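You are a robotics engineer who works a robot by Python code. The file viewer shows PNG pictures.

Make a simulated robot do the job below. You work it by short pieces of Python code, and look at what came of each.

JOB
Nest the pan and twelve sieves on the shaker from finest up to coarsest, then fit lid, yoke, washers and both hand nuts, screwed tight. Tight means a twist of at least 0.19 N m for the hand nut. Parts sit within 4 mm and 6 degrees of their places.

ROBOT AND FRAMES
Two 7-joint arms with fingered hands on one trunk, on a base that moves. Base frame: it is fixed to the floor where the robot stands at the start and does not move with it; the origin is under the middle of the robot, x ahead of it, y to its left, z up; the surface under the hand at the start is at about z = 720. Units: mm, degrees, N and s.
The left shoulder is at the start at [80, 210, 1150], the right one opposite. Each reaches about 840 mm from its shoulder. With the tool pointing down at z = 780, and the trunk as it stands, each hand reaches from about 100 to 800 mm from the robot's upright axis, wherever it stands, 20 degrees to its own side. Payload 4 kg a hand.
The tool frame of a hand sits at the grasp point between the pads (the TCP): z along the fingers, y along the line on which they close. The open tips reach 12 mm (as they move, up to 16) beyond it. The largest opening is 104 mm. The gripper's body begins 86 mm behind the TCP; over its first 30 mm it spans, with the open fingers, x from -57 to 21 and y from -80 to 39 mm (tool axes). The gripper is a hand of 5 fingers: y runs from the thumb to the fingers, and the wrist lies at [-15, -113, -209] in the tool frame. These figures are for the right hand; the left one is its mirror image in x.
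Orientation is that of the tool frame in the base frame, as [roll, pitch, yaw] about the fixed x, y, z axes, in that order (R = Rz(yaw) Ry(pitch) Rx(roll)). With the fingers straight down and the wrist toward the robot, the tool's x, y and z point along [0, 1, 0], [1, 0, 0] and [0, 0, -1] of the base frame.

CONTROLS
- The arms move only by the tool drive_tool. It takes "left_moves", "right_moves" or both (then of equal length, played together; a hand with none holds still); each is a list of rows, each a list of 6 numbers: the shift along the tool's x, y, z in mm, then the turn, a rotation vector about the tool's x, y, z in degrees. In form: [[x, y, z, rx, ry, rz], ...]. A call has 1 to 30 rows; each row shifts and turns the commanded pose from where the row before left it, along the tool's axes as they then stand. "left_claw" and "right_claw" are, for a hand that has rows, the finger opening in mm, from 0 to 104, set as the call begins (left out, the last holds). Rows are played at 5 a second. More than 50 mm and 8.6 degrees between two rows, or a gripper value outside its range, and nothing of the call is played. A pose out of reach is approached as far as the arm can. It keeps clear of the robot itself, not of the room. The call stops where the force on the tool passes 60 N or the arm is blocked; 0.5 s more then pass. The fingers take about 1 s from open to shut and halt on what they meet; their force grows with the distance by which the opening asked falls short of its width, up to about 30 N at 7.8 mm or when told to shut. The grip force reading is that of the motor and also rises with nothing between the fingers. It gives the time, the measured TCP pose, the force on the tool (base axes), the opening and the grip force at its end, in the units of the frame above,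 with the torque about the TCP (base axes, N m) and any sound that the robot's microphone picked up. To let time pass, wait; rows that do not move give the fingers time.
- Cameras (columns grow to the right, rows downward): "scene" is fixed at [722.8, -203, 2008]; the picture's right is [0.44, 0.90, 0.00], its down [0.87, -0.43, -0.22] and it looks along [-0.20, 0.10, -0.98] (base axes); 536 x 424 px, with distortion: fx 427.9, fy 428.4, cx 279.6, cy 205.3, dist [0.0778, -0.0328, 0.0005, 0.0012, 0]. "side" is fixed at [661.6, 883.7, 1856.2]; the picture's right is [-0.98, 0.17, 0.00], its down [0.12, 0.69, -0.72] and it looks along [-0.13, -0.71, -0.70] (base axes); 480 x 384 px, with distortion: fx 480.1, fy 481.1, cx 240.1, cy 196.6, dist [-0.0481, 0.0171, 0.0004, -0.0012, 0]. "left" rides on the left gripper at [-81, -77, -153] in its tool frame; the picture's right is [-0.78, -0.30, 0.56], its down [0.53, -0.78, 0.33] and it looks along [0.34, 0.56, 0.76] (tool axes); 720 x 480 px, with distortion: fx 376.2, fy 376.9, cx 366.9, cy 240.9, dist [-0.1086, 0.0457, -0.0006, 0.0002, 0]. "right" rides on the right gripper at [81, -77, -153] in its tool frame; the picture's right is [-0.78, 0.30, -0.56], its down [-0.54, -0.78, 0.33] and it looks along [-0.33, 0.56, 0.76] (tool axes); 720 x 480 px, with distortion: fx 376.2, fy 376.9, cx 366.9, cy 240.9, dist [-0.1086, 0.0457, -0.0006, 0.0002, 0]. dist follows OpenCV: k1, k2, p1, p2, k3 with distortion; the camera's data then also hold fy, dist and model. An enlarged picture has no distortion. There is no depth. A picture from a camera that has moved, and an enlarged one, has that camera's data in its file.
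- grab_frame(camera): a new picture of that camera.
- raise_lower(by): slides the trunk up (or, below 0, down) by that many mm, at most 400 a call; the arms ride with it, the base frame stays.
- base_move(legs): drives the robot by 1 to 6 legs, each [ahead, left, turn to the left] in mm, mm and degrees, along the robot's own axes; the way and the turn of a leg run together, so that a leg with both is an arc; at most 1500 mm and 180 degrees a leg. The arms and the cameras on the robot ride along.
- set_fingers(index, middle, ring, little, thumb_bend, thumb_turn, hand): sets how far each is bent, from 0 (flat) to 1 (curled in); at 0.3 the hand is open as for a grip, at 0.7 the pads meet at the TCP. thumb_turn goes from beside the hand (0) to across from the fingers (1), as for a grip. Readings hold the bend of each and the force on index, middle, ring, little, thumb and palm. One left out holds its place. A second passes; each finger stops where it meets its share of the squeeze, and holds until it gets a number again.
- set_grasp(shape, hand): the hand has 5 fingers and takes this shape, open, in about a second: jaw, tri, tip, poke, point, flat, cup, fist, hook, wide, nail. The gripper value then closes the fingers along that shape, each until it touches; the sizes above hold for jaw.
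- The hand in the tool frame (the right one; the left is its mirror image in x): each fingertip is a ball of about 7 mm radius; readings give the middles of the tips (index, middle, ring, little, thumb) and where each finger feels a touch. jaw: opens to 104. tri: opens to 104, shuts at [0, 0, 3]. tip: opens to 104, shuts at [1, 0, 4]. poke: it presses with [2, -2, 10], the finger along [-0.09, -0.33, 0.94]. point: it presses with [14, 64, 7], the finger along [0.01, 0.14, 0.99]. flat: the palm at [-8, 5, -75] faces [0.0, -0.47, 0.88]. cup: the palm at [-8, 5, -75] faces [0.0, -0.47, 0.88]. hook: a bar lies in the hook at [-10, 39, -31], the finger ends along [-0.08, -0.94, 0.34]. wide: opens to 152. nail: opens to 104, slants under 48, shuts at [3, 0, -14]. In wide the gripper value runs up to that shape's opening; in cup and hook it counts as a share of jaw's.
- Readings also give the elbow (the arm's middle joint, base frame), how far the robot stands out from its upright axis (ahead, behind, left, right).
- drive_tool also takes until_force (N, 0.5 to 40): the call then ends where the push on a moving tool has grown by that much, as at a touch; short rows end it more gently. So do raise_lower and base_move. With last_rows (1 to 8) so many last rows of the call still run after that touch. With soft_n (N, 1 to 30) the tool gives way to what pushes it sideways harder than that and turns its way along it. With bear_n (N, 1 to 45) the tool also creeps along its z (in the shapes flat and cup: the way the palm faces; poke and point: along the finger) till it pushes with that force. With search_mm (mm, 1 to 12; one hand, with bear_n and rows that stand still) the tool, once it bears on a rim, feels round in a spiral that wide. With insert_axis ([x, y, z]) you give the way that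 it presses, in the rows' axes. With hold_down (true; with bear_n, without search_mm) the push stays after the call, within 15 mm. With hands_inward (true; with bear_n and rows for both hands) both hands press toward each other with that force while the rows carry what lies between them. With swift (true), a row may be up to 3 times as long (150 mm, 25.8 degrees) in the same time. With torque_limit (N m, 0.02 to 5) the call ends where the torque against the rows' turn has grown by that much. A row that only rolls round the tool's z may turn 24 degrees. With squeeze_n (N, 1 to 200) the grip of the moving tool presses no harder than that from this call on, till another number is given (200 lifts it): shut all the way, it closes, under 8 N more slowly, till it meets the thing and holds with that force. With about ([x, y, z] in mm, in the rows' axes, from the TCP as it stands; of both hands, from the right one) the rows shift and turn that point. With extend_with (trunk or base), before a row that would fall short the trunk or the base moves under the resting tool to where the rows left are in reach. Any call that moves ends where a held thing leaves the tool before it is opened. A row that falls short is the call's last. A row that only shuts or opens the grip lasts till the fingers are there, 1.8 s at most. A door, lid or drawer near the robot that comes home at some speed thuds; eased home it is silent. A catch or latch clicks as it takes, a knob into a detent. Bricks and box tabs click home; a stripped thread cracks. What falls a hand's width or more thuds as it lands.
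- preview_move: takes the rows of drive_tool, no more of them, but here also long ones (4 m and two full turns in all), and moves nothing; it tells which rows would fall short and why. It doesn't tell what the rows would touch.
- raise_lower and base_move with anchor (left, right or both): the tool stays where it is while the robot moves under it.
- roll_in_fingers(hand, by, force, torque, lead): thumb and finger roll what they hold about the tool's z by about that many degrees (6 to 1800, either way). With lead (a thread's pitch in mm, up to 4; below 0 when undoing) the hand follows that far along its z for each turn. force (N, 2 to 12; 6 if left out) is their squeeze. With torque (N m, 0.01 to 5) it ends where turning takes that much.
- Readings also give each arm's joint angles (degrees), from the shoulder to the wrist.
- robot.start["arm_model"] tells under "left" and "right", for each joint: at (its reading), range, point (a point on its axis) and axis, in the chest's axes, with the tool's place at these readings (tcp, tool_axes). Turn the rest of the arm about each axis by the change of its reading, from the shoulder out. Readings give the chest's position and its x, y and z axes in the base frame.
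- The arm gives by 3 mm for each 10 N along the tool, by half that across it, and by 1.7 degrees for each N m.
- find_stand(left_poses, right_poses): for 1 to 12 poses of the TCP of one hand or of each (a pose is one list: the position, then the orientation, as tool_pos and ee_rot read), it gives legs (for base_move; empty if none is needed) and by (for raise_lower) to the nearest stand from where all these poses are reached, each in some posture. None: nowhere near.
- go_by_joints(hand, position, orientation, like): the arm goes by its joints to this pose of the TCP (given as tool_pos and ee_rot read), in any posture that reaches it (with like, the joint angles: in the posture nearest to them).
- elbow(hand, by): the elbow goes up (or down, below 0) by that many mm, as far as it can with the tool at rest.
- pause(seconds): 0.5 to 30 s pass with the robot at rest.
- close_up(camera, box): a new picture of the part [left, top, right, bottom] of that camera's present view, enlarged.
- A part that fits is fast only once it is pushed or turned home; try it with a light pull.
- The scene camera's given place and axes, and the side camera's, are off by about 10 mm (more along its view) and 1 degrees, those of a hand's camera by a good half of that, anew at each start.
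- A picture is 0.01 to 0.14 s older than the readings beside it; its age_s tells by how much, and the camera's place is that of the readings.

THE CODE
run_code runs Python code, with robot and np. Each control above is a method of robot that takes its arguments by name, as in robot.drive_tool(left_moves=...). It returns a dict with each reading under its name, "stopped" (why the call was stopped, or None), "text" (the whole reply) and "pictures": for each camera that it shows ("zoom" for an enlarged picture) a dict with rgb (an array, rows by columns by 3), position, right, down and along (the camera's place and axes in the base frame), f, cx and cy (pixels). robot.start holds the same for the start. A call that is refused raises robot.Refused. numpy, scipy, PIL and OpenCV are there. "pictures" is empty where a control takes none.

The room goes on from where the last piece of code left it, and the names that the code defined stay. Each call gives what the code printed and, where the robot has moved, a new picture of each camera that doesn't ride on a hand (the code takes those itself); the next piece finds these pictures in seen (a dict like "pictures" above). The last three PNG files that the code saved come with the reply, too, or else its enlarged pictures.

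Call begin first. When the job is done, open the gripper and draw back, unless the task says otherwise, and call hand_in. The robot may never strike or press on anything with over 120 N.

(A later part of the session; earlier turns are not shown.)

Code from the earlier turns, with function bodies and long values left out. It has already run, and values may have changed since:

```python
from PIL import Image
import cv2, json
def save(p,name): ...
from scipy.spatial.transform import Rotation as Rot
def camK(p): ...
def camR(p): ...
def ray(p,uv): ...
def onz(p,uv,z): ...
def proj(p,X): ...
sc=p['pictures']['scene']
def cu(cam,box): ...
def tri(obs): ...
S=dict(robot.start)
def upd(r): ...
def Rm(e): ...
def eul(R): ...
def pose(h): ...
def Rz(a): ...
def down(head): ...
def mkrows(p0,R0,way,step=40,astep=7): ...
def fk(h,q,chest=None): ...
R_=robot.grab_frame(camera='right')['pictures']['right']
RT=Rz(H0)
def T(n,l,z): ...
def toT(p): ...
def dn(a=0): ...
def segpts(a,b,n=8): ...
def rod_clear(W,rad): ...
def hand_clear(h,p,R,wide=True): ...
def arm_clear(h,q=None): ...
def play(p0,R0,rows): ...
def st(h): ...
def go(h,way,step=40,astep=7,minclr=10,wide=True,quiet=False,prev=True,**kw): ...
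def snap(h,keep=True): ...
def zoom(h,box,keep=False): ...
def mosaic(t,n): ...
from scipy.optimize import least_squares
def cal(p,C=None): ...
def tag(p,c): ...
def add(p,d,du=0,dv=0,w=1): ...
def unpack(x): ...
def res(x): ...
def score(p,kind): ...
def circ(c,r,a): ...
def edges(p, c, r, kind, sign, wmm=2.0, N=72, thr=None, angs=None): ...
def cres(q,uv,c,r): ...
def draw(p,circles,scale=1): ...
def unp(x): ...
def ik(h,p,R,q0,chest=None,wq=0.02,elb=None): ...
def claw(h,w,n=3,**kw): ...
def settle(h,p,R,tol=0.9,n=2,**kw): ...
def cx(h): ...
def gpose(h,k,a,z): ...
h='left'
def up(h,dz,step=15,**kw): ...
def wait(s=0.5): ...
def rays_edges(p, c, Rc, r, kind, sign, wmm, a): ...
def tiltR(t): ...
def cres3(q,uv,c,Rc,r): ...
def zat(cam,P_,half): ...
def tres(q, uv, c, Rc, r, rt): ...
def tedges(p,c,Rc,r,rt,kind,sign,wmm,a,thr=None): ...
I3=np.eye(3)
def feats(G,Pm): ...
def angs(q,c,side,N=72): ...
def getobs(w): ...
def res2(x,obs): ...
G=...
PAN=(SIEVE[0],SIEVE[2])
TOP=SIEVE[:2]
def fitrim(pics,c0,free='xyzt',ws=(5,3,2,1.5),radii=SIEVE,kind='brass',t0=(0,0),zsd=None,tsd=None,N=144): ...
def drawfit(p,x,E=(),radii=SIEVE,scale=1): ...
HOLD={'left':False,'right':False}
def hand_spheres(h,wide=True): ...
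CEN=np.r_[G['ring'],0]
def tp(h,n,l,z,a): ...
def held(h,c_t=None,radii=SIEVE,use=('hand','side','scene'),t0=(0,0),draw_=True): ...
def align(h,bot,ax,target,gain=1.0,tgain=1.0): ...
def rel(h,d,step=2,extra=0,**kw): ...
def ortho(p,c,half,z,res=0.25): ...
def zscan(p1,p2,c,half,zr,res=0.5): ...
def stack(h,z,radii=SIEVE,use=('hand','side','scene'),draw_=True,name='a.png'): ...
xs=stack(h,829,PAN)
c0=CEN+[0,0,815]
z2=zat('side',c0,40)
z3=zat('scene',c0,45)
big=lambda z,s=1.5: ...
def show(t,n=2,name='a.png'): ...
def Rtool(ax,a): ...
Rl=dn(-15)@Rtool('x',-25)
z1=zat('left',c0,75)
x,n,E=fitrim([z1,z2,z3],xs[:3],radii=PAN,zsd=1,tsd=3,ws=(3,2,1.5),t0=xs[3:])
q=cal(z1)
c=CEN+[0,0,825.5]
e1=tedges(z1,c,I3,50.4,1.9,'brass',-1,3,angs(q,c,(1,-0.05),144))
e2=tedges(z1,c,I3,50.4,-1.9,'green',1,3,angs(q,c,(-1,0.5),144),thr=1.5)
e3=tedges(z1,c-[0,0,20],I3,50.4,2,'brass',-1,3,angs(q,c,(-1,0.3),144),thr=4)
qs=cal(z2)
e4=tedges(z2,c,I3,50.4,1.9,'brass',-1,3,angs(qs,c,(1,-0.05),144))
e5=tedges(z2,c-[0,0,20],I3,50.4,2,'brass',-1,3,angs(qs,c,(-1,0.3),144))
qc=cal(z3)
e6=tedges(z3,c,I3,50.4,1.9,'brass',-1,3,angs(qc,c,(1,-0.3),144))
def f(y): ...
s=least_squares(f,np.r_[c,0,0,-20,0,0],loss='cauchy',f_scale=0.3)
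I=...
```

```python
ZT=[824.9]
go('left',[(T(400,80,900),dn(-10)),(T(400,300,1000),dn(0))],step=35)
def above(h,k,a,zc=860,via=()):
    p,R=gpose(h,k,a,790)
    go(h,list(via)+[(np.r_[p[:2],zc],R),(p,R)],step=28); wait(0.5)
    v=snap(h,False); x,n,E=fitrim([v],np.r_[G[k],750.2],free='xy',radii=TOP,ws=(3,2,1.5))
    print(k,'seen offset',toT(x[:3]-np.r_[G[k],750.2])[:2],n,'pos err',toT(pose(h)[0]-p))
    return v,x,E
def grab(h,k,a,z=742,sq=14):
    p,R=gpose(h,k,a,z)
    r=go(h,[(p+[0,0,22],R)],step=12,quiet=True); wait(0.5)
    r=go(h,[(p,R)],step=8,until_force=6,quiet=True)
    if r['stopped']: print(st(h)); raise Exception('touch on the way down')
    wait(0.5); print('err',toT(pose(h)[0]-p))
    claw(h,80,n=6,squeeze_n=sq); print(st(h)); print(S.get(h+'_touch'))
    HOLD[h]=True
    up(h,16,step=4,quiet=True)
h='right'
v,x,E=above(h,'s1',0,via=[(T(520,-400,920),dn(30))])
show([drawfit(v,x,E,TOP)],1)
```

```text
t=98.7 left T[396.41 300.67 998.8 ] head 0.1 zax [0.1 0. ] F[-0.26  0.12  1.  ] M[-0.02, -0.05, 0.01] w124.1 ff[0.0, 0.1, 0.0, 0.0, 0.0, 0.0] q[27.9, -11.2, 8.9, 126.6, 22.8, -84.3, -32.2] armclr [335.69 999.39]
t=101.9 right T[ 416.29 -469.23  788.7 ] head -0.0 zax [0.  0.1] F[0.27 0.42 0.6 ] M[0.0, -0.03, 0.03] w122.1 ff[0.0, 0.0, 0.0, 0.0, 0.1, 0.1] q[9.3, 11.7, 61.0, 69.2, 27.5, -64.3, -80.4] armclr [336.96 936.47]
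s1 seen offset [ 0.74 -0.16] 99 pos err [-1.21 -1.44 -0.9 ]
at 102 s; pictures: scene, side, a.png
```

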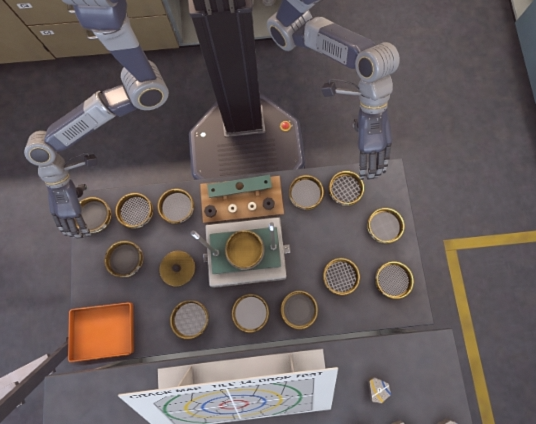

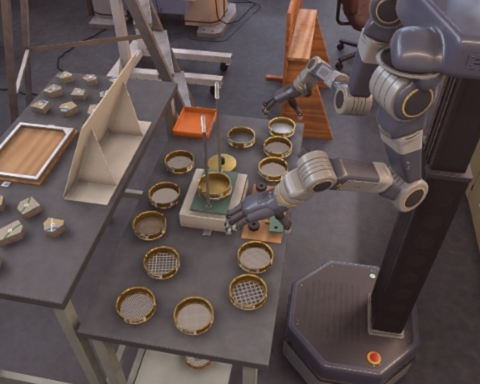

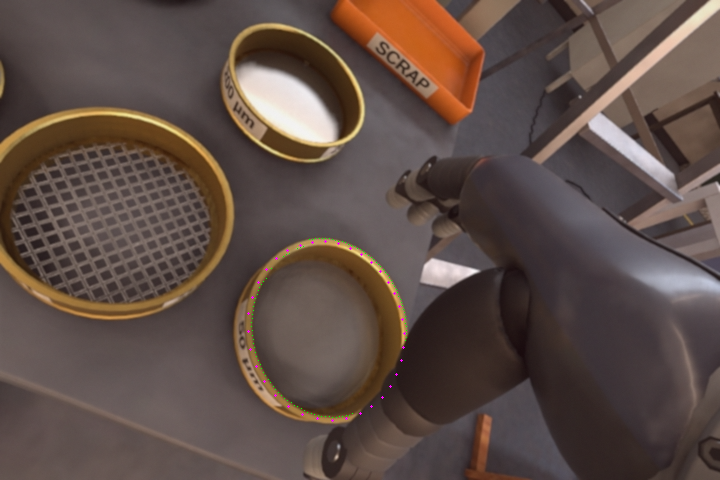

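```python
grab(h,'s1',0)
def carry(h,via=()):
    zc=max(ZT[-1]+42,860); p,R=pose(h)
    go(h,[(np.r_[p[:2],min(zc,860)],R)]+list(via)+[tp(h,450,-23.6,zc,0)],step=28)
    go(h,[tp(h,584.6,-23.6,ZT[-1]+42,0)],step=20); wait(0.6)
def held(h,c_t=None,radii=TOP,use=('hand','side','scene'),draw_=True,name='a.png'):
    p,R=pose(h); c0=p+R@(np.array([cx(h),0,-8.]) if c_t is None else c_t)
    pics=[]
    if 'hand' in use: pics.append(snap(h,False))
    if 'side' in use: pics.append(zat('side',c0,46))
    if 'scene' in use: pics.append(zat('scene',c0,52))
    t0=np.degrees(np.cross([0,0,1.],-R[:,2]))[:2]
    x,n,E=fitrim(pics,c0,radii=radii,zsd=1,tsd=1,t0=t0,ws=(4,2.5,1.5))
    ax=tiltR(x[3:])[:,2]; bot=x[:3]-ax*28
    print('held: tool',R.T@(x[:3]-p),'axis T',np.degrees(toT(ax))[:2],'inl',n,'top z %.1f'%x[2],'bottom off',toT(bot-CEN)[:2])
    ims=[drawfit(q,x,E,radii) for q in pics]
    if 'hand' in use: ims[0]=cv2.resize(ims[0][130:480,180:660] if h=='left' else ims[0][130:480,60:540],None,fx=1.2,fy=1.2)
    if draw_: show(ims,3,name)
    return x,ax,bot,pics
carry(h)
x,ax,bot,pics=held(h)
for q in pics:
    xx,n,E=fitrim(q,x[:3],radii=TOP,zsd=0.1,tsd=1,t0=x[3:],ws=(2,1.5)); print(toT(xx[:3]),np.degrees(toT(tiltR(xx[3:])[:,2]))[:2],n)
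```

```text
err [-1.7  -0.13  1.8 ]
t=107.7 right T[ 418.   -467.52  743.8 ] head -0.2 zax [0.4 0.1] F[-1.28  0.27  3.7 ] M[-0.04, -0.14, 0.01] w101.9 ff[12.0, 3.1, 1.5, 0.0, 14.8, 0.0] q[14.4, 14.4, 60.9, 58.0, 28.0, -58.2, -88.9] armclr [328.91 890.58]
[[6.6, 47.3, -3.6], [-9.8, 50.0, 4.0], [-25.8, 47.9, -0.8], None, [-1.3, -51.5, -5.0]]
t=113.8 right T[450.81 -18.17 864.7 ] head 0.0 zax [ 0.1 -0.1] F[-0.32  0.84 -1.4 ] M[-0.01, 0.0, 0.02] w96.3 ff[10.0, 3.2, 1.6, 0.1, 14.3, 0.0] q[-20.4, -1.3, -22.3, 91.7, -27.6, -64.2, 49.0] armclr [190.25 990.32]
t=115.7 right T[583.32 -16.78 867.1 ] head -0.0 zax [-0.2 -0.2] F[ 0.39 -0.18 -0.5 ] M[0.02, -0.03, -0.01] w95.3 ff[10.7, 2.9, 1.3, 0.0, 14.4, 0.0] q[-16.8, 20.0, -18.1, 70.0, -16.8, -59.3, 40.4] armclr [  69.84 1001.05]
held: tool [-6.21 -2.59 -5.47] axis T [1.75 2.5 ] inl 115 top z 872.6 bottom off [-4.67 -0.6 ]
[581.53 -23.66 872.61] [2.52 1.27] 68
[580.82 -23.16 872.6 ] [1.62 2.82] 52
[580.54 -22.89 872.59] [0.34 2.67] 32
at 116 s; pictures: scene, side, a.png
```

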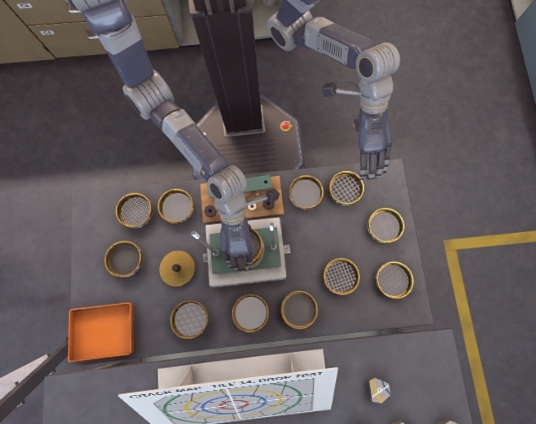

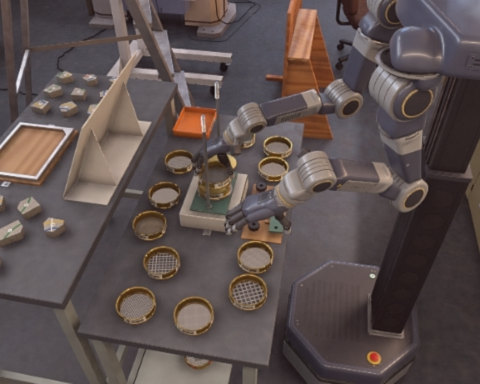

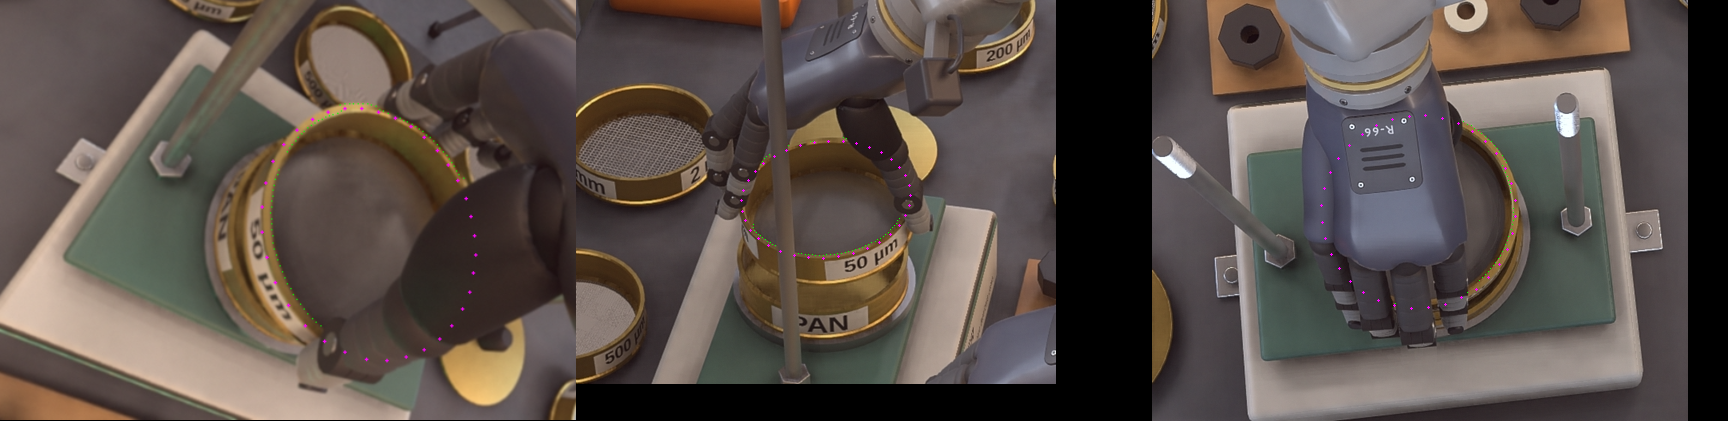

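```python
def center(h,x,ax,bot,n=3,tol=0.8,**kw):
    for i in range(n):
        align(h,bot,ax,CEN+[0,0,ZT[-1]+9],gain=1 if i==0 else 0.8,tgain=0.7 if np.degrees(np.hypot(*ax[:2]))>1.2 else 0)
        wait(0.5); x,ax,bot,pics=held(h,**kw)
        if np.linalg.norm((bot-CEN)[:2])<tol and np.degrees(np.hypot(*ax[:2]))<2: break
    return x,ax,bot
def lower(h,x,F=4):
    z0=pose(h)[0][2]
    r=rel(h,[0,0,-(x[2]-ZT[-1]-22)-6],step=1.5,until_force=F); wait(0.5)
    print('went',round(z0-pose(h)[0][2],1),'expected',round(x[2]-ZT[-1]-22,1),S[h+'_mean force'],S[h+'_torque'])
x,ax,bot=center(h,x,ax,bot)
lower(h,x)
x,ax,bot,pics=held(h)
```

```text
held: tool [-4.82 -1.88 -4.51] axis T [0.13 0.38] inl 130 top z 861.9 bottom off [1.19 1.21]
held: tool [-6.72 -2.29 -3.33] axis T [1.02 0.11] inl 116 top z 861.4 bottom off [-0.72 -0.18]
STOPPED: stopped in row 12 (right hand): the force on the tool changed by as much as was asked; the commanded pose now lies on the row's line, as far along as the tool got
went 14.2 expected 14.5 [-0.03, 0.44, 0.26] [0.05, -0.05, -0.02]
held: tool [-6.44 -0.96 -5.23] axis T [0.6  0.69] inl 112 top z 849.1 bottom off [-0.61 -1.18]
at 123 s; pictures: scene, side, a.png
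```

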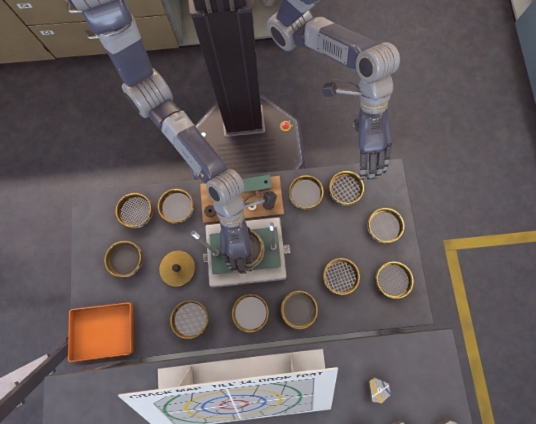

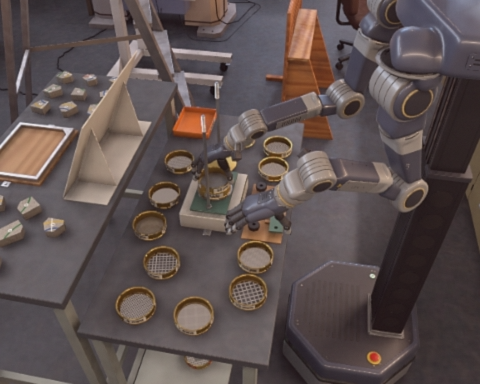

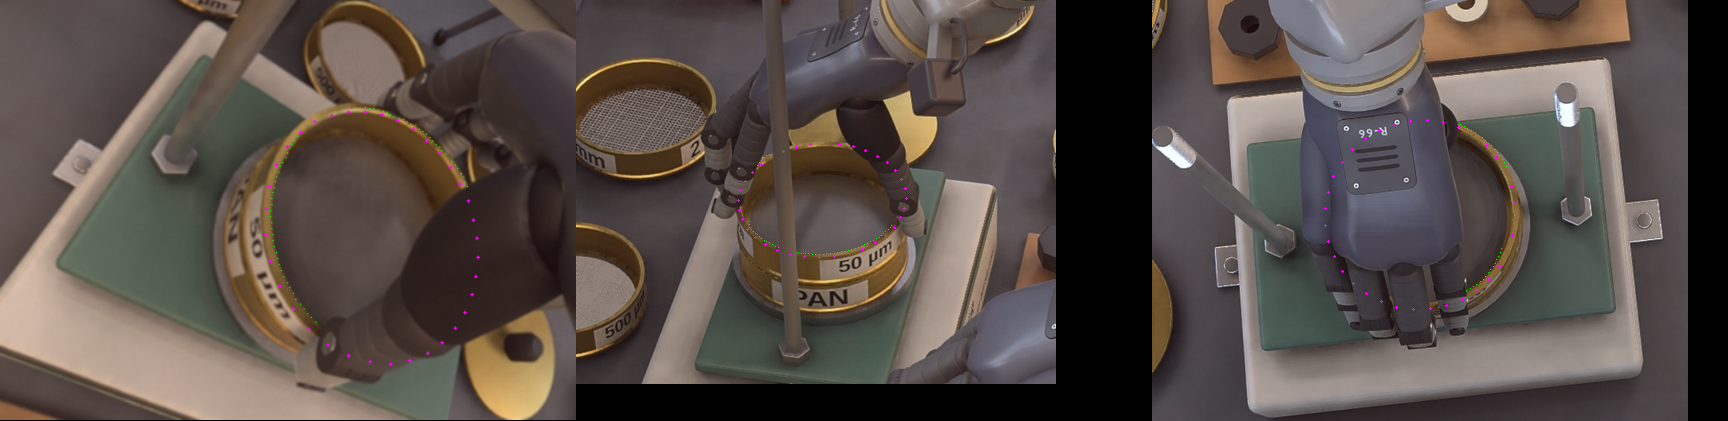

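```python
def release(h):
    r=claw(h,122,n=4); HOLD[h]=False
    p,R=pose(h); zc=ZT[-1]+22+45
    go(h,[(p+[0,0,14],R)],step=7,quiet=True)
    go(h,[(np.r_[p[:2],zc],dn(0)),tp(h,440,-23.6+(30 if h=='left' else -30),zc,0)],step=25); wait(0.5)
def stack(h,z,radii=TOP,use=('hand','side','scene'),name='a.png'):
    c0=CEN+[0,0,z]; pics=[]
    if 'hand' in use: pics.append(zat(h,c0-[0,0,10],130))
    if 'side' in use: pics.append(zat('side',c0-[0,0,10],46))
    if 'scene' in use: pics.append(zat('scene',c0,52))
    x,n,E=fitrim(pics,c0,radii=radii,zsd=2,tsd=1.5,ws=(4,2.5,1.5)); ax=tiltR(x[3:])[:,2]
    print('stack top z %.1f rise %.1f'%(x[2],x[2]-ZT[-1]),'off',toT(x[:3]-CEN)[:2],'axis',np.degrees(toT(ax))[:2],'inl',n)
    show([drawfit(q,x,E,radii) for q in pics],3,name)
    return x
release(h); xs=stack(h,ZT[-1]+22)
```

```text
t=127.8 right T[438.95 -48.12 891.5 ] head -0.0 zax [-0.   0.2] F[-0.09 -0.04  0.1 ] M[0.01, 0.0, -0.03] w121.9 ff[0.1, 0.0, 0.1, 0.0, 0.0, 0.0] q[-17.7, -7.0, -19.7, 101.3, -25.8, -65.4, 41.5] armclr [197.75 994.13]
stack top z 849.1 rise 24.2 off [-0.18 -0.53] axis [-0.14  0.1 ] inl 273
at 128 s; pictures: scene, side, a.png
```

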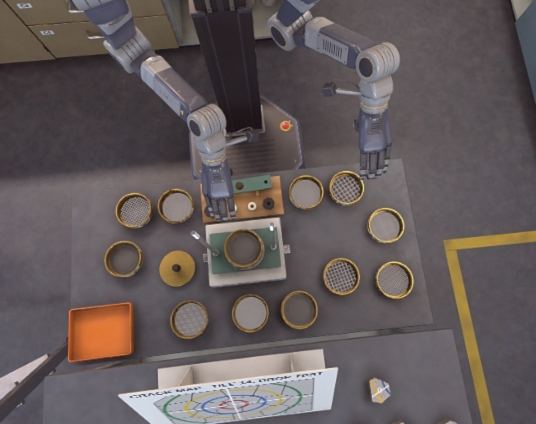

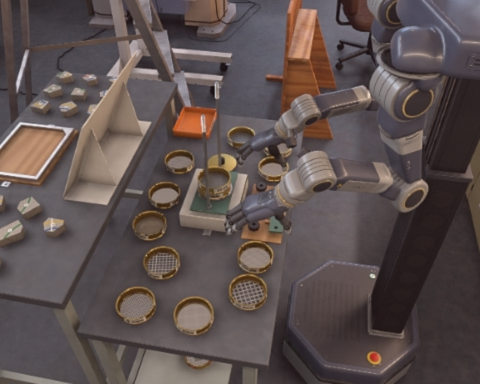

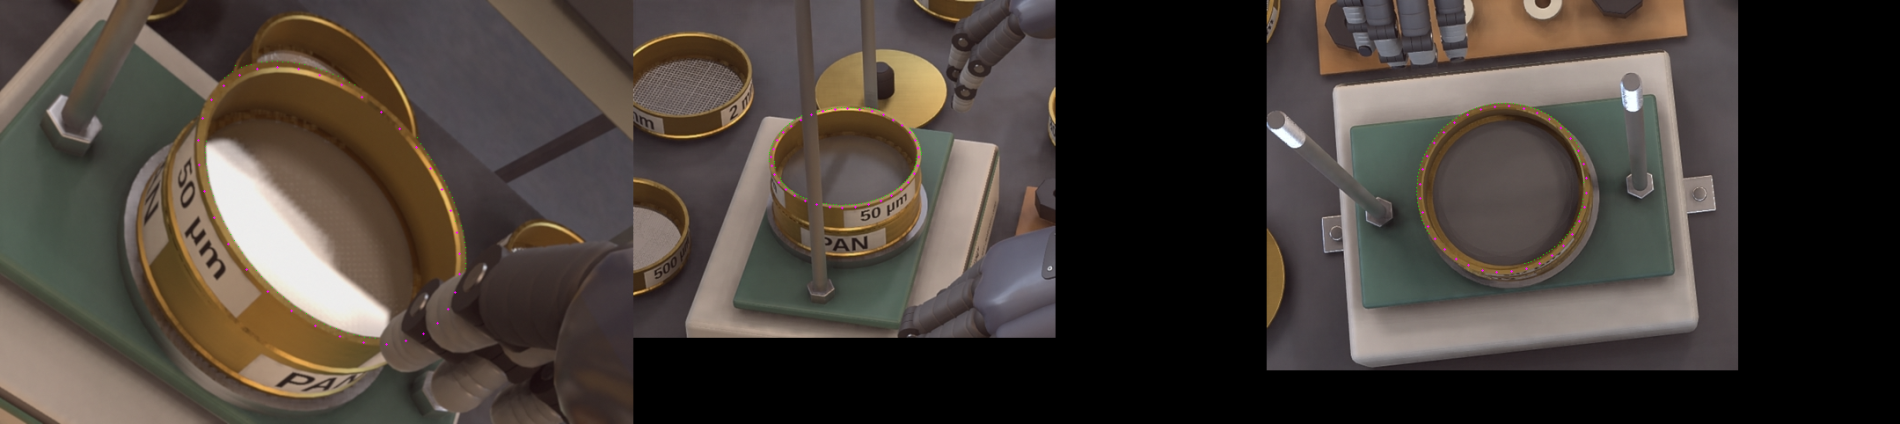

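```python
Rr=dn(10)@Rtool('x',-28)
go(h,[(T(430,-90,830),Rr)],step=20,astep=5); wait()
z1=zat(h,CEN+[0,0,828],90)
x,n,E=fitrim([z1,zat('scene',CEN+[0,0,849],52),zat('side',CEN+[0,0,840],46)],CEN+[0,0,849],radii=TOP,zsd=2,tsd=1.5); print(toT(x[:3]),x[3:],n)
show([big(z1,2)],1)
```

```text
t=130.2 right T[428.86 -89.37 830.2 ] head 10.1 zax [26.3  4.5] F[ 0.36 -0.4   0.2 ] M[0.02, -0.04, 0.0] w121.9 ff[0.1, 0.1, 0.1, 0.0, 0.0, 0.0] q[-15.6, -25.9, -10.4, 86.5, -104.9, -16.2, 107.8] armclr [282.29 900.38]
[584.26 -24.22 848.41] [0.64 0.3 ] 234
at 131 s; pictures: scene, side, a.png
```

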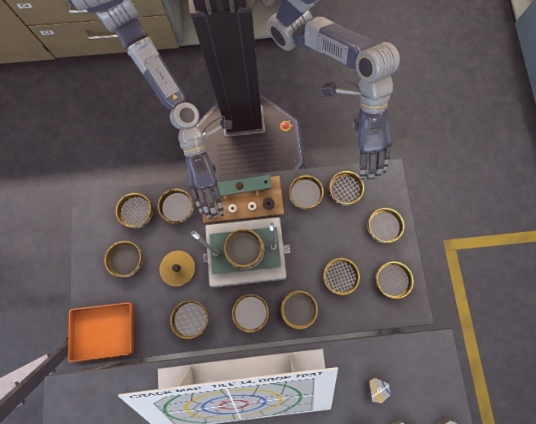

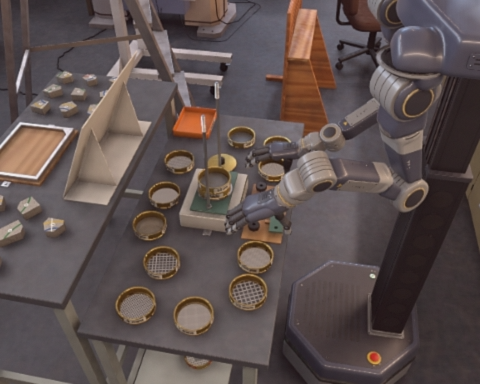

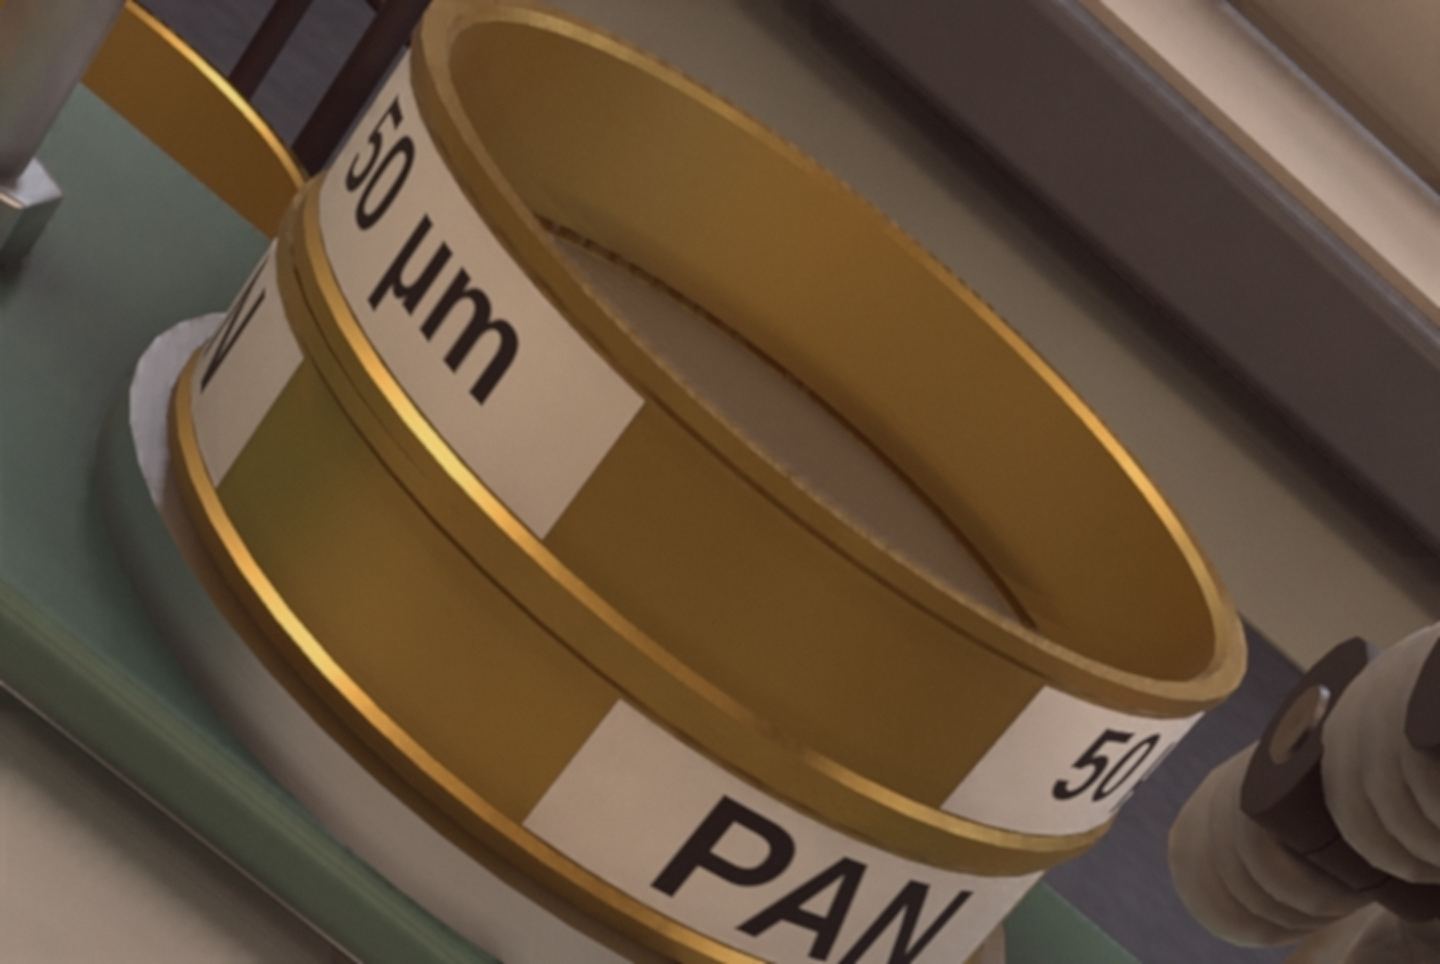

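```python
ZT.append(848.6); PITCH=23.2
def chestat(nb,lb,z): return (T(nb+2.5,lb,z),RT)
print(toT(S['chest position']))
def armclr2(h,q,chest):
    pts_,_,_=fk(h,q,chest); W=np.vstack([segpts(pts_[1],pts_[3],10),segpts(pts_[3],pts_[5],12)])
    return rod_clear(W,np.full(len(W),55.)),toT(pts_[3])
def bench_clear(h,p,R):
    P_,r_=hand_spheres(h); W=toT(P_@R.T+p); m=W[:,2]+r_>795
    return (856-W[m,0]-r_[m]).min(), (856-W[:,0]-r_).min()
for hh,k in(('left','s7'),('left','s6'),('right','s6'),('right','s5'),('left','s9'),('left','s8')):
  for a in((30,45,60,80) if k not in('s9','s8') else (0,20)):
    a_=-a if hh=='left' else a
    p,R=gpose(hh,k,a_,742); line=f'{hh} {k} {a_} handclr {hand_clear(hh,p,R):.0f} bench {bench_clear(hh,p,R)[0]:.0f}'
    for nb,zc in((140,1150),(140,1080)):
        ch=chestat(nb,-10,zc); q,e=ik(hh,p,R,[20,60,-100,50,0,-40,60],ch); c_,el=armclr2(hh,q,ch)
        line+=f' | e{e:.0f} q4 {q[3]:.0f} q6 {q[5]:.0f} clr {c_:.0f}'
    print(line)
```

```text
[  57.03   -8.04 1351.  ]
left s7 -30 handclr 36 bench 6 | e0 q4 62 q6 -42 clr 87 | e0 q4 70 q6 -51 clr 87
left s7 -45 handclr 43 bench 7 | e0 q4 56 q6 -49 clr 114 | e0 q4 64 q6 -57 clr 116
left s7 -60 handclr 65 bench 13 | e0 q4 47 q6 -59 clr 131 | e0 q4 55 q6 -65 clr 136
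left s7 -80 handclr 104 bench 28 | e0 q4 29 q6 -72 clr 133 | e0 q4 40 q6 -78 clr 144
left s6 -30 handclr 16 bench 13 | e0 q4 55 q6 -42 clr -10 | e0 q4 63 q6 -52 clr -7
left s6 -45 handclr 33 bench 14 | e0 q4 51 q6 -43 clr 10 | e0 q4 59 q6 -51 clr 15
left s6 -60 handclr 50 bench 20 | e0 q4 43 q6 -50 clr 26 | e0 q4 52 q6 -57 clr 32
left s6 -80 handclr 42 bench 35 | e0 q4 26 q6 -63 clr 31 | e0 q4 38 q6 -69 clr 42
right s6 30 handclr 16 bench 13 | e0 q4 59 q6 -42 clr -7 | e0 q4 66 q6 -51 clr -4
right s6 45 handclr 35 bench 14 | e0 q4 54 q6 -44 clr 14 | e0 q4 62 q6 -52 clr 18
right s6 60 handclr 45 bench 20 | e0 q4 46 q6 -52 clr 29 | e0 q4 55 q6 -59 clr 35
right s6 80 handclr 41 bench 35 | e0 q4 30 q6 -65 clr 34 | e0 q4 41 q6 -71 clr 44
right s5 30 handclr 50 bench 16 | e0 q4 64 q6 -44 clr 120 | e0 q4 72 q6 -53 clr 120
right s5 45 handclr 69 bench 17 | e0 q4 57 q6 -54 clr 145 | e0 q4 65 q6 -61 clr 147
right s5 60 handclr 97 bench 23 | e0 q4 48 q6 -64 clr 159 | e0 q4 56 q6 -70 clr 164
right s5 80 handclr 137 bench 37 | e0 q4 30 q6 -77 clr 157 | e0 q4 41 q6 -83 clr 167
left s9 0 handclr 221 bench 71 | e0 q4 68 q6 -41 clr 290 | e0 q4 75 q6 -51 clr 290
left s9 -20 handclr 249 bench 61 | e0 q4 60 q6 -54 clr 323 | e0 q4 67 q6 -61 clr 327
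left s8 0 handclr 67 bench 98 | e0 q4 87 q6 -45 clr 138 | e0 q4 94 q6 -55 clr 138
left s8 -20 handclr 96 bench 88 | e0 q4 83 q6 -28 clr 176 | e0 q4 90 q6 -47 clr 176
at 131 s; pictures: none, as the robot has not moved
```

```python
csc=cal(sc); Rv=cal(R_)
bc=tri([(csc,(454,329)),(Rv,(815-720,11))]); print(toT(bc[0]),bc[1])
zz=zoom('scene',[150,300,350,424]); save(zz,'a.png')
for u in[(454,329),(300,347),(160,363),(46,376)]: print(toT(onz(csc,u,bc[0][2])))
print(toT(tri([(csc,(120,395)),(Rv,(1172-720,273))])[0]),toT(tri([(csc,(338,368)),(Rv,(990-720,42))])[0]))
go('right',[(T(420,-150,950),dn(0)),(T(400,-330,1130),dn(0))],step=35)
go('left',[(T(400,300,1130),dn(0))],step=35)
```

```text
[856.45 497.69 843.86] [3.6, 3.6]
[853.98 500.46 843.86]
[856.7   98.52 843.86]
[ 853.13 -261.79  843.86]
[ 847.63 -543.87  843.86]
[ 875.63 -263.31 1130.11] [ 878.22  154.91 1128.44]
t=135.8 right T[ 400.22 -330.58 1128.8 ] head -0.2 zax [0.  0.1] F[-1.01 -0.16  0.5 ] M[0.02, -0.01, 0.03] w121.9 ff[0.1, 0.0, 0.0, 0.0, 0.1, 0.0] q[-77.7, -47.9, 106.7, 134.7, 54.8, -92.8, 13.7] armclr [ 366.91 1083.46]
t=138.1 left T[ 400.66  299.58 1130.3 ] head -0.0 zax [ 0.2 -0. ] F[ 0.01 -0.32  0.5 ] M[0.0, -0.01, -0.01] w124.1 ff[0.1, 0.0, 0.0, 0.0, 0.0, 0.0] q[68.0, 21.5, -33.3, 135.8, 34.6, -115.0, -7.4] armclr [ 370.13 1004.67]
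at 138 s; pictures: scene, side, a.png
```

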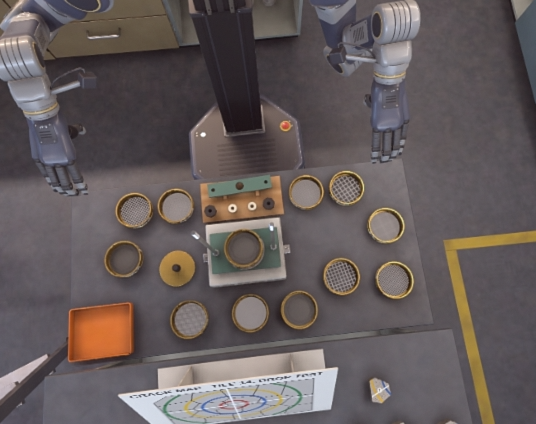

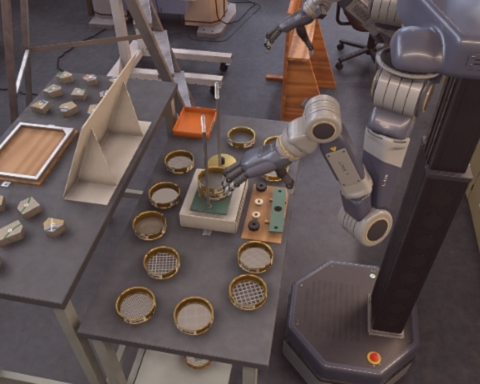

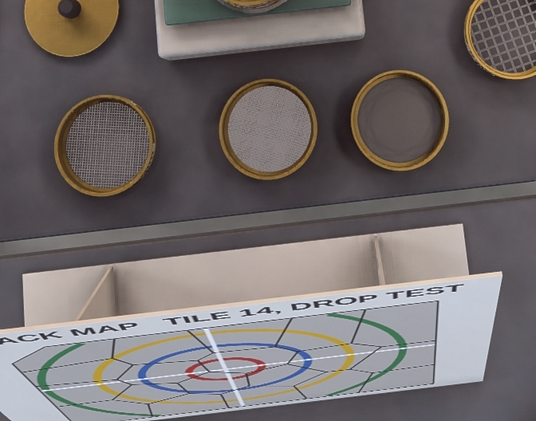

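```python
def joints(h,p,R,like):
    q,e=ik(h,p,R,like); print('ik',q,e)
    r=upd(robot.go_by_joints(hand=h,position=[float(a) for a in p],orientation=[float(a) for a in eul(R)],like=[float(a) for a in q])); print(st(h),toT(S[h+'_elbow'])); return r
joints('left',T(420,350,1100),dn(-15),[80,85,-110,115,60,-60,10])
joints('right',T(420,-370,1100),dn(15),[80,85,-110,115,60,-60,10])
r=upd(robot.base_move(legs=[[85,0,0]])); r=upd(robot.raise_lower(by=-190)); wait(1); print(st('left'));print(st('right')); print(toT(S['chest position']),S['robot x, y, heading'])
```

```text
ik [ 104.     98.96 -106.26  119.3    91.28  -34.55   -1.91] 0.028922063344250033
t=141.9 left T[ 419.1   350.47 1099.8 ] head -15.1 zax [-0.  -0.1] F[0.21 0.29 0.2 ] M[-0.01, -0.03, 0.04] w124.1 ff[0.0, 0.1, 0.0, 0.0, 0.0, 0.1] q[105.8, 95.6, -103.4, 120.0, 89.8, -38.6, -2.4] armclr [ 398.61 1246.58] [  34.05  481.73 1382.4 ]
ik [ 104.    101.86 -107.24  119.53   93.95  -32.38   -2.69] 0.032418467435961426
t=149.3 right T[ 419.41 -370.48 1099.  ] head 14.9 zax [-0.3 -0.2] F[-0.11  0.28 -0.2 ] M[0.03, -0.02, 0.02] w121.9 ff[0.0, 0.0, 0.0, 0.1, 0.0, 0.1] q[105.6, 97.8, -105.3, 119.9, 90.5, -35.9, -2.1] armclr [ 378.74 1246.7 ] [  37.   -499.58 1398.4 ]
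t=155.1 left T[504.79 349.73 910.9 ] head -15.1 zax [-0.  -0.1] F[0.09 0.04 0.4 ] M[-0.02, 0.0, -0.01] w124.1 ff[0.0, 0.0, 0.0, 0.0, 0.0, 0.1] q[105.5, 95.9, -104.0, 119.8, 89.7, -37.9, -2.3] armclr [ 318.63 1058.81]
t=155.1 right T[ 504.66 -369.78  910.5 ] head 14.9 zax [-0.2 -0.1] F[-0.82 -0.09  0.4 ] M[0.0, 0.0, 0.02] w121.9 ff[0.0, 0.0, 0.0, 0.1, 0.0, 0.1] q[105.4, 97.7, -105.2, 120.0, 90.2, -36.0, -1.7] armclr [ 291.93 1058.35]
[ 141.28   -8.67 1162.  ] [128.0, -59.6, -20.2]
at 155 s; pictures: scene, side
```

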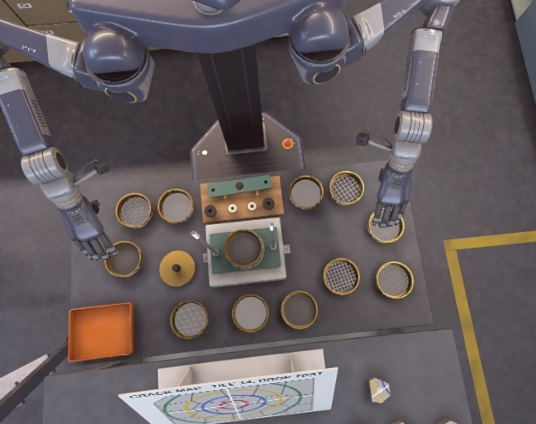

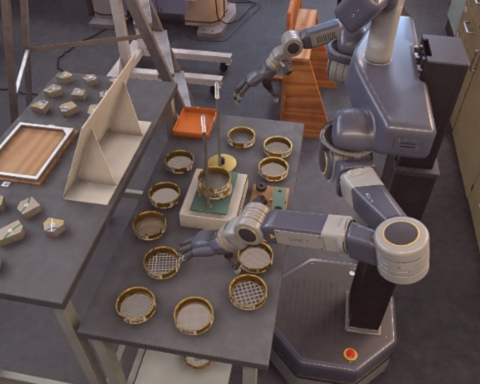

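```python
def prev(h,way):
    p0,R0=pose(h); rows=mkrows(p0,R0,way,60,15); return robot.preview_move(**{h+'_moves':rows})['text'].split('\n')[0]
h='left'; way=[(T(700,260,870),dn(-60)),gpose(h,'s7',-70,860),gpose(h,'s7',-70,742)]
print(prev(h,way))
go(h,way[:1],step=30)
v,x,E=above(h,'s7',-70)
z=zat('scene',np.r_[G['s7'],800],70)
show([drawfit(v,x,E,TOP),z],2)
```

```text
every row is in reach
t=157.3 left T[696.64 258.65 870.6 ] head -59.9 zax [ 0.1 -0.2] F[0.91 0.13 0.  ] M[-0.04, -0.01, -0.06] w124.1 ff[0.0, 0.0, 0.1, 0.0, 0.1, 0.1] q[56.1, 80.1, -93.3, 69.8, 112.0, -59.2, -55.7] armclr [ 245.91 1019.55]
t=160.2 left T[763.66 111.07 787.1 ] head -70.2 zax [-0.3  0.3] F[-0.13  0.91 -0.7 ] M[-0.02, -0.03, -0.01] w124.1 ff[0.1, 0.0, 0.0, 0.0, 0.0, 0.0] q[24.8, 71.5, -90.7, 42.9, 111.6, -56.0, -65.0] armclr [144.7 934.9]
s7 seen offset [ 1.16 -1.58] 83 pos err [ 4.05  0.83 -3.  ]
at 161 s; pictures: scene, side, a.png
```

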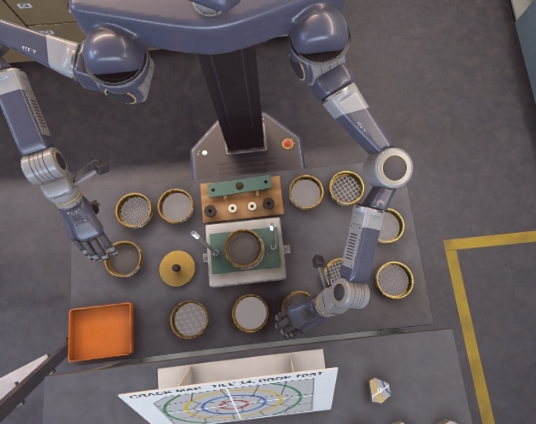

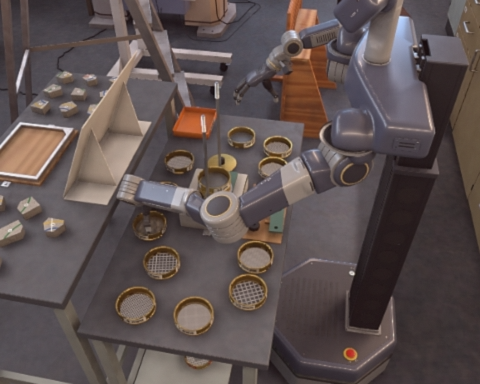

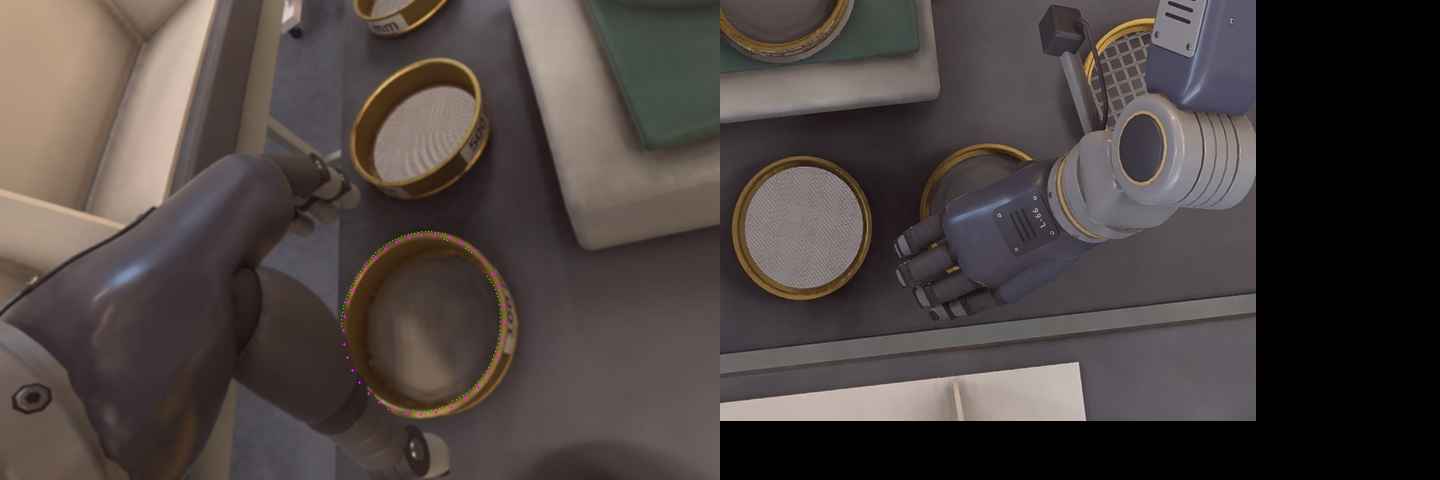

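```python
_go=go
def go(h,way,quiet=False,**kw):
    r=_go(h,way,quiet=True,**kw); upd(robot.pause(seconds=0.6))
    if not quiet: print(st(h))
    return r
G0={k:v.copy() for k,v in G.items()}
G['s7']=x[:2]
grab(h,'s7',-70)
p,R=pose(h)
go(h,[(np.r_[p[:2],850],R),(T(690,260,870),dn(-55)),(T(500,220,890),dn(-25))],step=28)
```

```text
err [-0.11  1.28  0.2 ]
t=167.1 left T[760.77 107.96 743.4 ] head -70.1 zax [ 0.1 -0.1] F[ 0.8  -0.13  3.  ] M[0.06, -0.01, -0.03] w99.2 ff[8.6, 5.1, 1.9, 0.0, 15.0, 0.1] q[22.4, 67.0, -90.6, 37.4, 112.9, -53.2, -70.7] armclr [139.08 890.36]
[[-4.9, 49.9, -5.0], [11.2, 51.2, 4.4], [24.9, 46.8, 0.4], None, [0.1, -51.1, -6.5]]
t=174.0 left T[500.12 219.44 891.7 ] head -25.0 zax [-0.3  0.3] F[-0.3   0.53 -1.1 ] M[0.01, 0.02, -0.01] w101.6 ff[8.7, 5.6, 1.6, 0.1, 15.1, 0.0] q[87.7, 92.1, -108.0, 132.1, 60.9, -41.7, 30.3] armclr [ 220.4  1041.09]
at 174 s; pictures: scene, side
```

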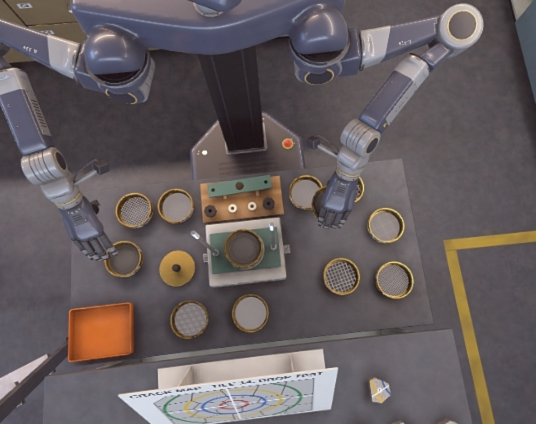

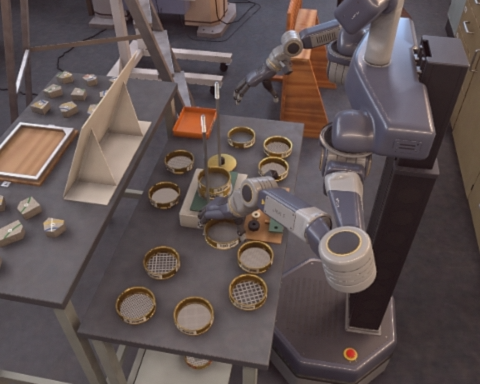

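```python
def trunk(z,anchor=None):
    kw={'anchor':anchor} if anchor else {}
    d=z-S['chest position'][2]
    if abs(d)>10: upd(robot.raise_lower(by=float(d),**kw)); wait(0.6)
    print('chest',toT(S['chest position']))
def lower(h,x,F=4):
    z0=pose(h)[0][2]; ex=x[2]-ZT[-1]-PITCH
    r=robot.drive_tool(**{h+'_moves':mkrows(*pose(h),[(pose(h)[0]+[0,0,-ex-7],pose(h)[1])],1.5,5)},until_force=F); r['stopped']=None; upd(r); wait(0.5)
    went=z0-pose(h)[0][2]
    print('went',round(went,1),'expected',round(ex,1),S[h+'_mean force'],S[h+'_torque']); return went-ex
def place(h):
    x,ax,bot,pics=held(h,draw_=False)
    x,ax,bot=center(h,x,ax,bot,draw_=False)
    d=lower(h,x)
    x,ax,bot,pics=held(h,name='b.png')
    rise=x[2]-ZT[-1]
    ok=rise<PITCH+2.6 and d>-3.5 and np.degrees(np.hypot(*ax[:2]))<3
    print('rise',round(rise,1),'OK' if ok else 'NOT SEATED?')
    return ok
def finish(h):
    release(h); xs=stack(h,ZT[-1]+PITCH)
    if abs(xs[2]-ZT[-1]-PITCH)<1.8 and np.hypot(*xs[3:])<1.5:
        ZT.append(xs[2]); CEN[:2]=0.5*CEN[:2]+0.5*xs[:2]; print('stack',len(ZT),np.diff(ZT),toT(CEN))
        return True
    print('CHECK STACK'); return False
trunk(1380,'left'); print(st(h))
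zc=ZT[-1]+44
print(prev(h,[tp(h,470,120,zc,-10),tp(h,470,-23.6,zc,0),tp(h,584,-23.6,zc,0)]))
go(h,[tp(h,470,120,zc,-10),tp(h,470,-23.6,zc,0)],step=28)
go(h,[tp(h,584.6,-23.6,zc,0)],step=20)
if place(h): finish(h)
```

```text
chest [ 141.08  -10.13 1382.9 ]
t=178.5 left T[498.63 218.57 892.3 ] head -24.6 zax [0.2 0.1] F[ 0.16 -0.15 -1.6 ] M[-0.02, -0.01, 0.05] w101.4 ff[8.3, 5.0, 0.9, 0.1, 13.6, 0.0] q[91.7, 56.8, -136.9, 102.5, 20.8, -26.6, 29.1] armclr [ 220.78 1039.29]
every row is in reach
t=181.6 left T[468.51 -29.81 890.2 ] head -0.5 zax [-0.1  0.3] F[-0.58  0.42 -1.3 ] M[-0.03, 0.01, 0.01] w99.1 ff[7.3, 5.0, 1.8, 0.0, 13.6, 0.0] q[59.3, 9.9, -125.8, 94.0, -26.9, -74.6, 71.5] armclr [ 173.96 1028.9 ]
t=183.9 left T[586.4  -27.59 893.9 ] head 0.1 zax [ 0.1 -0.2] F[-0.77  1.21  0.3 ] M[0.0, 0.02, 0.01] w102.2 ff[7.0, 5.2, 1.7, 0.0, 13.8, 0.0] q[86.4, -19.0, -109.6, 80.5, -36.1, -54.2, 31.6] armclr [  68.48 1035.64]
held: tool [ 6.2  -2.13 -4.2 ] axis T [ 0.92 -0.52] inl 112 top z 898.1 bottom off [-0.76  2.48]
held: tool [ 6.43 -1.05 -5.37] axis T [ 2.9 -1.3] inl 124 top z 885.2 bottom off [-2.29  0.34]
held: tool [ 5.96 -1.7  -5.53] axis T [-0.96  0.89] inl 98 top z 887.5 bottom off [ 2.16 -0.15]
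held: tool [ 6.58 -0.88 -4.94] axis T [ 0.73 -0.13] inl 134 top z 885.2 bottom off [-0.53 -0.34]
went 12.7 expected 13.4 [-0.57, 0.06, 0.75] [0.03, 0.07, -0.04]
held: tool [ 8.06 -1.94 -5.24] axis T [ 1.69 -0.43] inl 135 top z 872.7 bottom off [-0.69  0.52]
rise 24.1 OK
t=197.3 left T[441.28   0.47 914.3 ] head 0.2 zax [-0.1 -0. ] F[-0.06  0.73  0.7 ] M[0.02, -0.01, 0.0] w122.5 ff[0.0, 0.0, 0.1, 0.0, 0.0, 0.0] q[57.1, 21.8, -134.6, 104.6, -21.3, -82.8, 82.2] armclr [ 195.81 1048.64]
stack top z 872.3 rise 23.7 off [ 2.02 -0.3 ] axis [-0.23 -0.07] inl 233
stack 3 [23.7 23.7] [585.57 -23.75   0.  ]
at 198 s; pictures: scene, side, b.png, a.png
```

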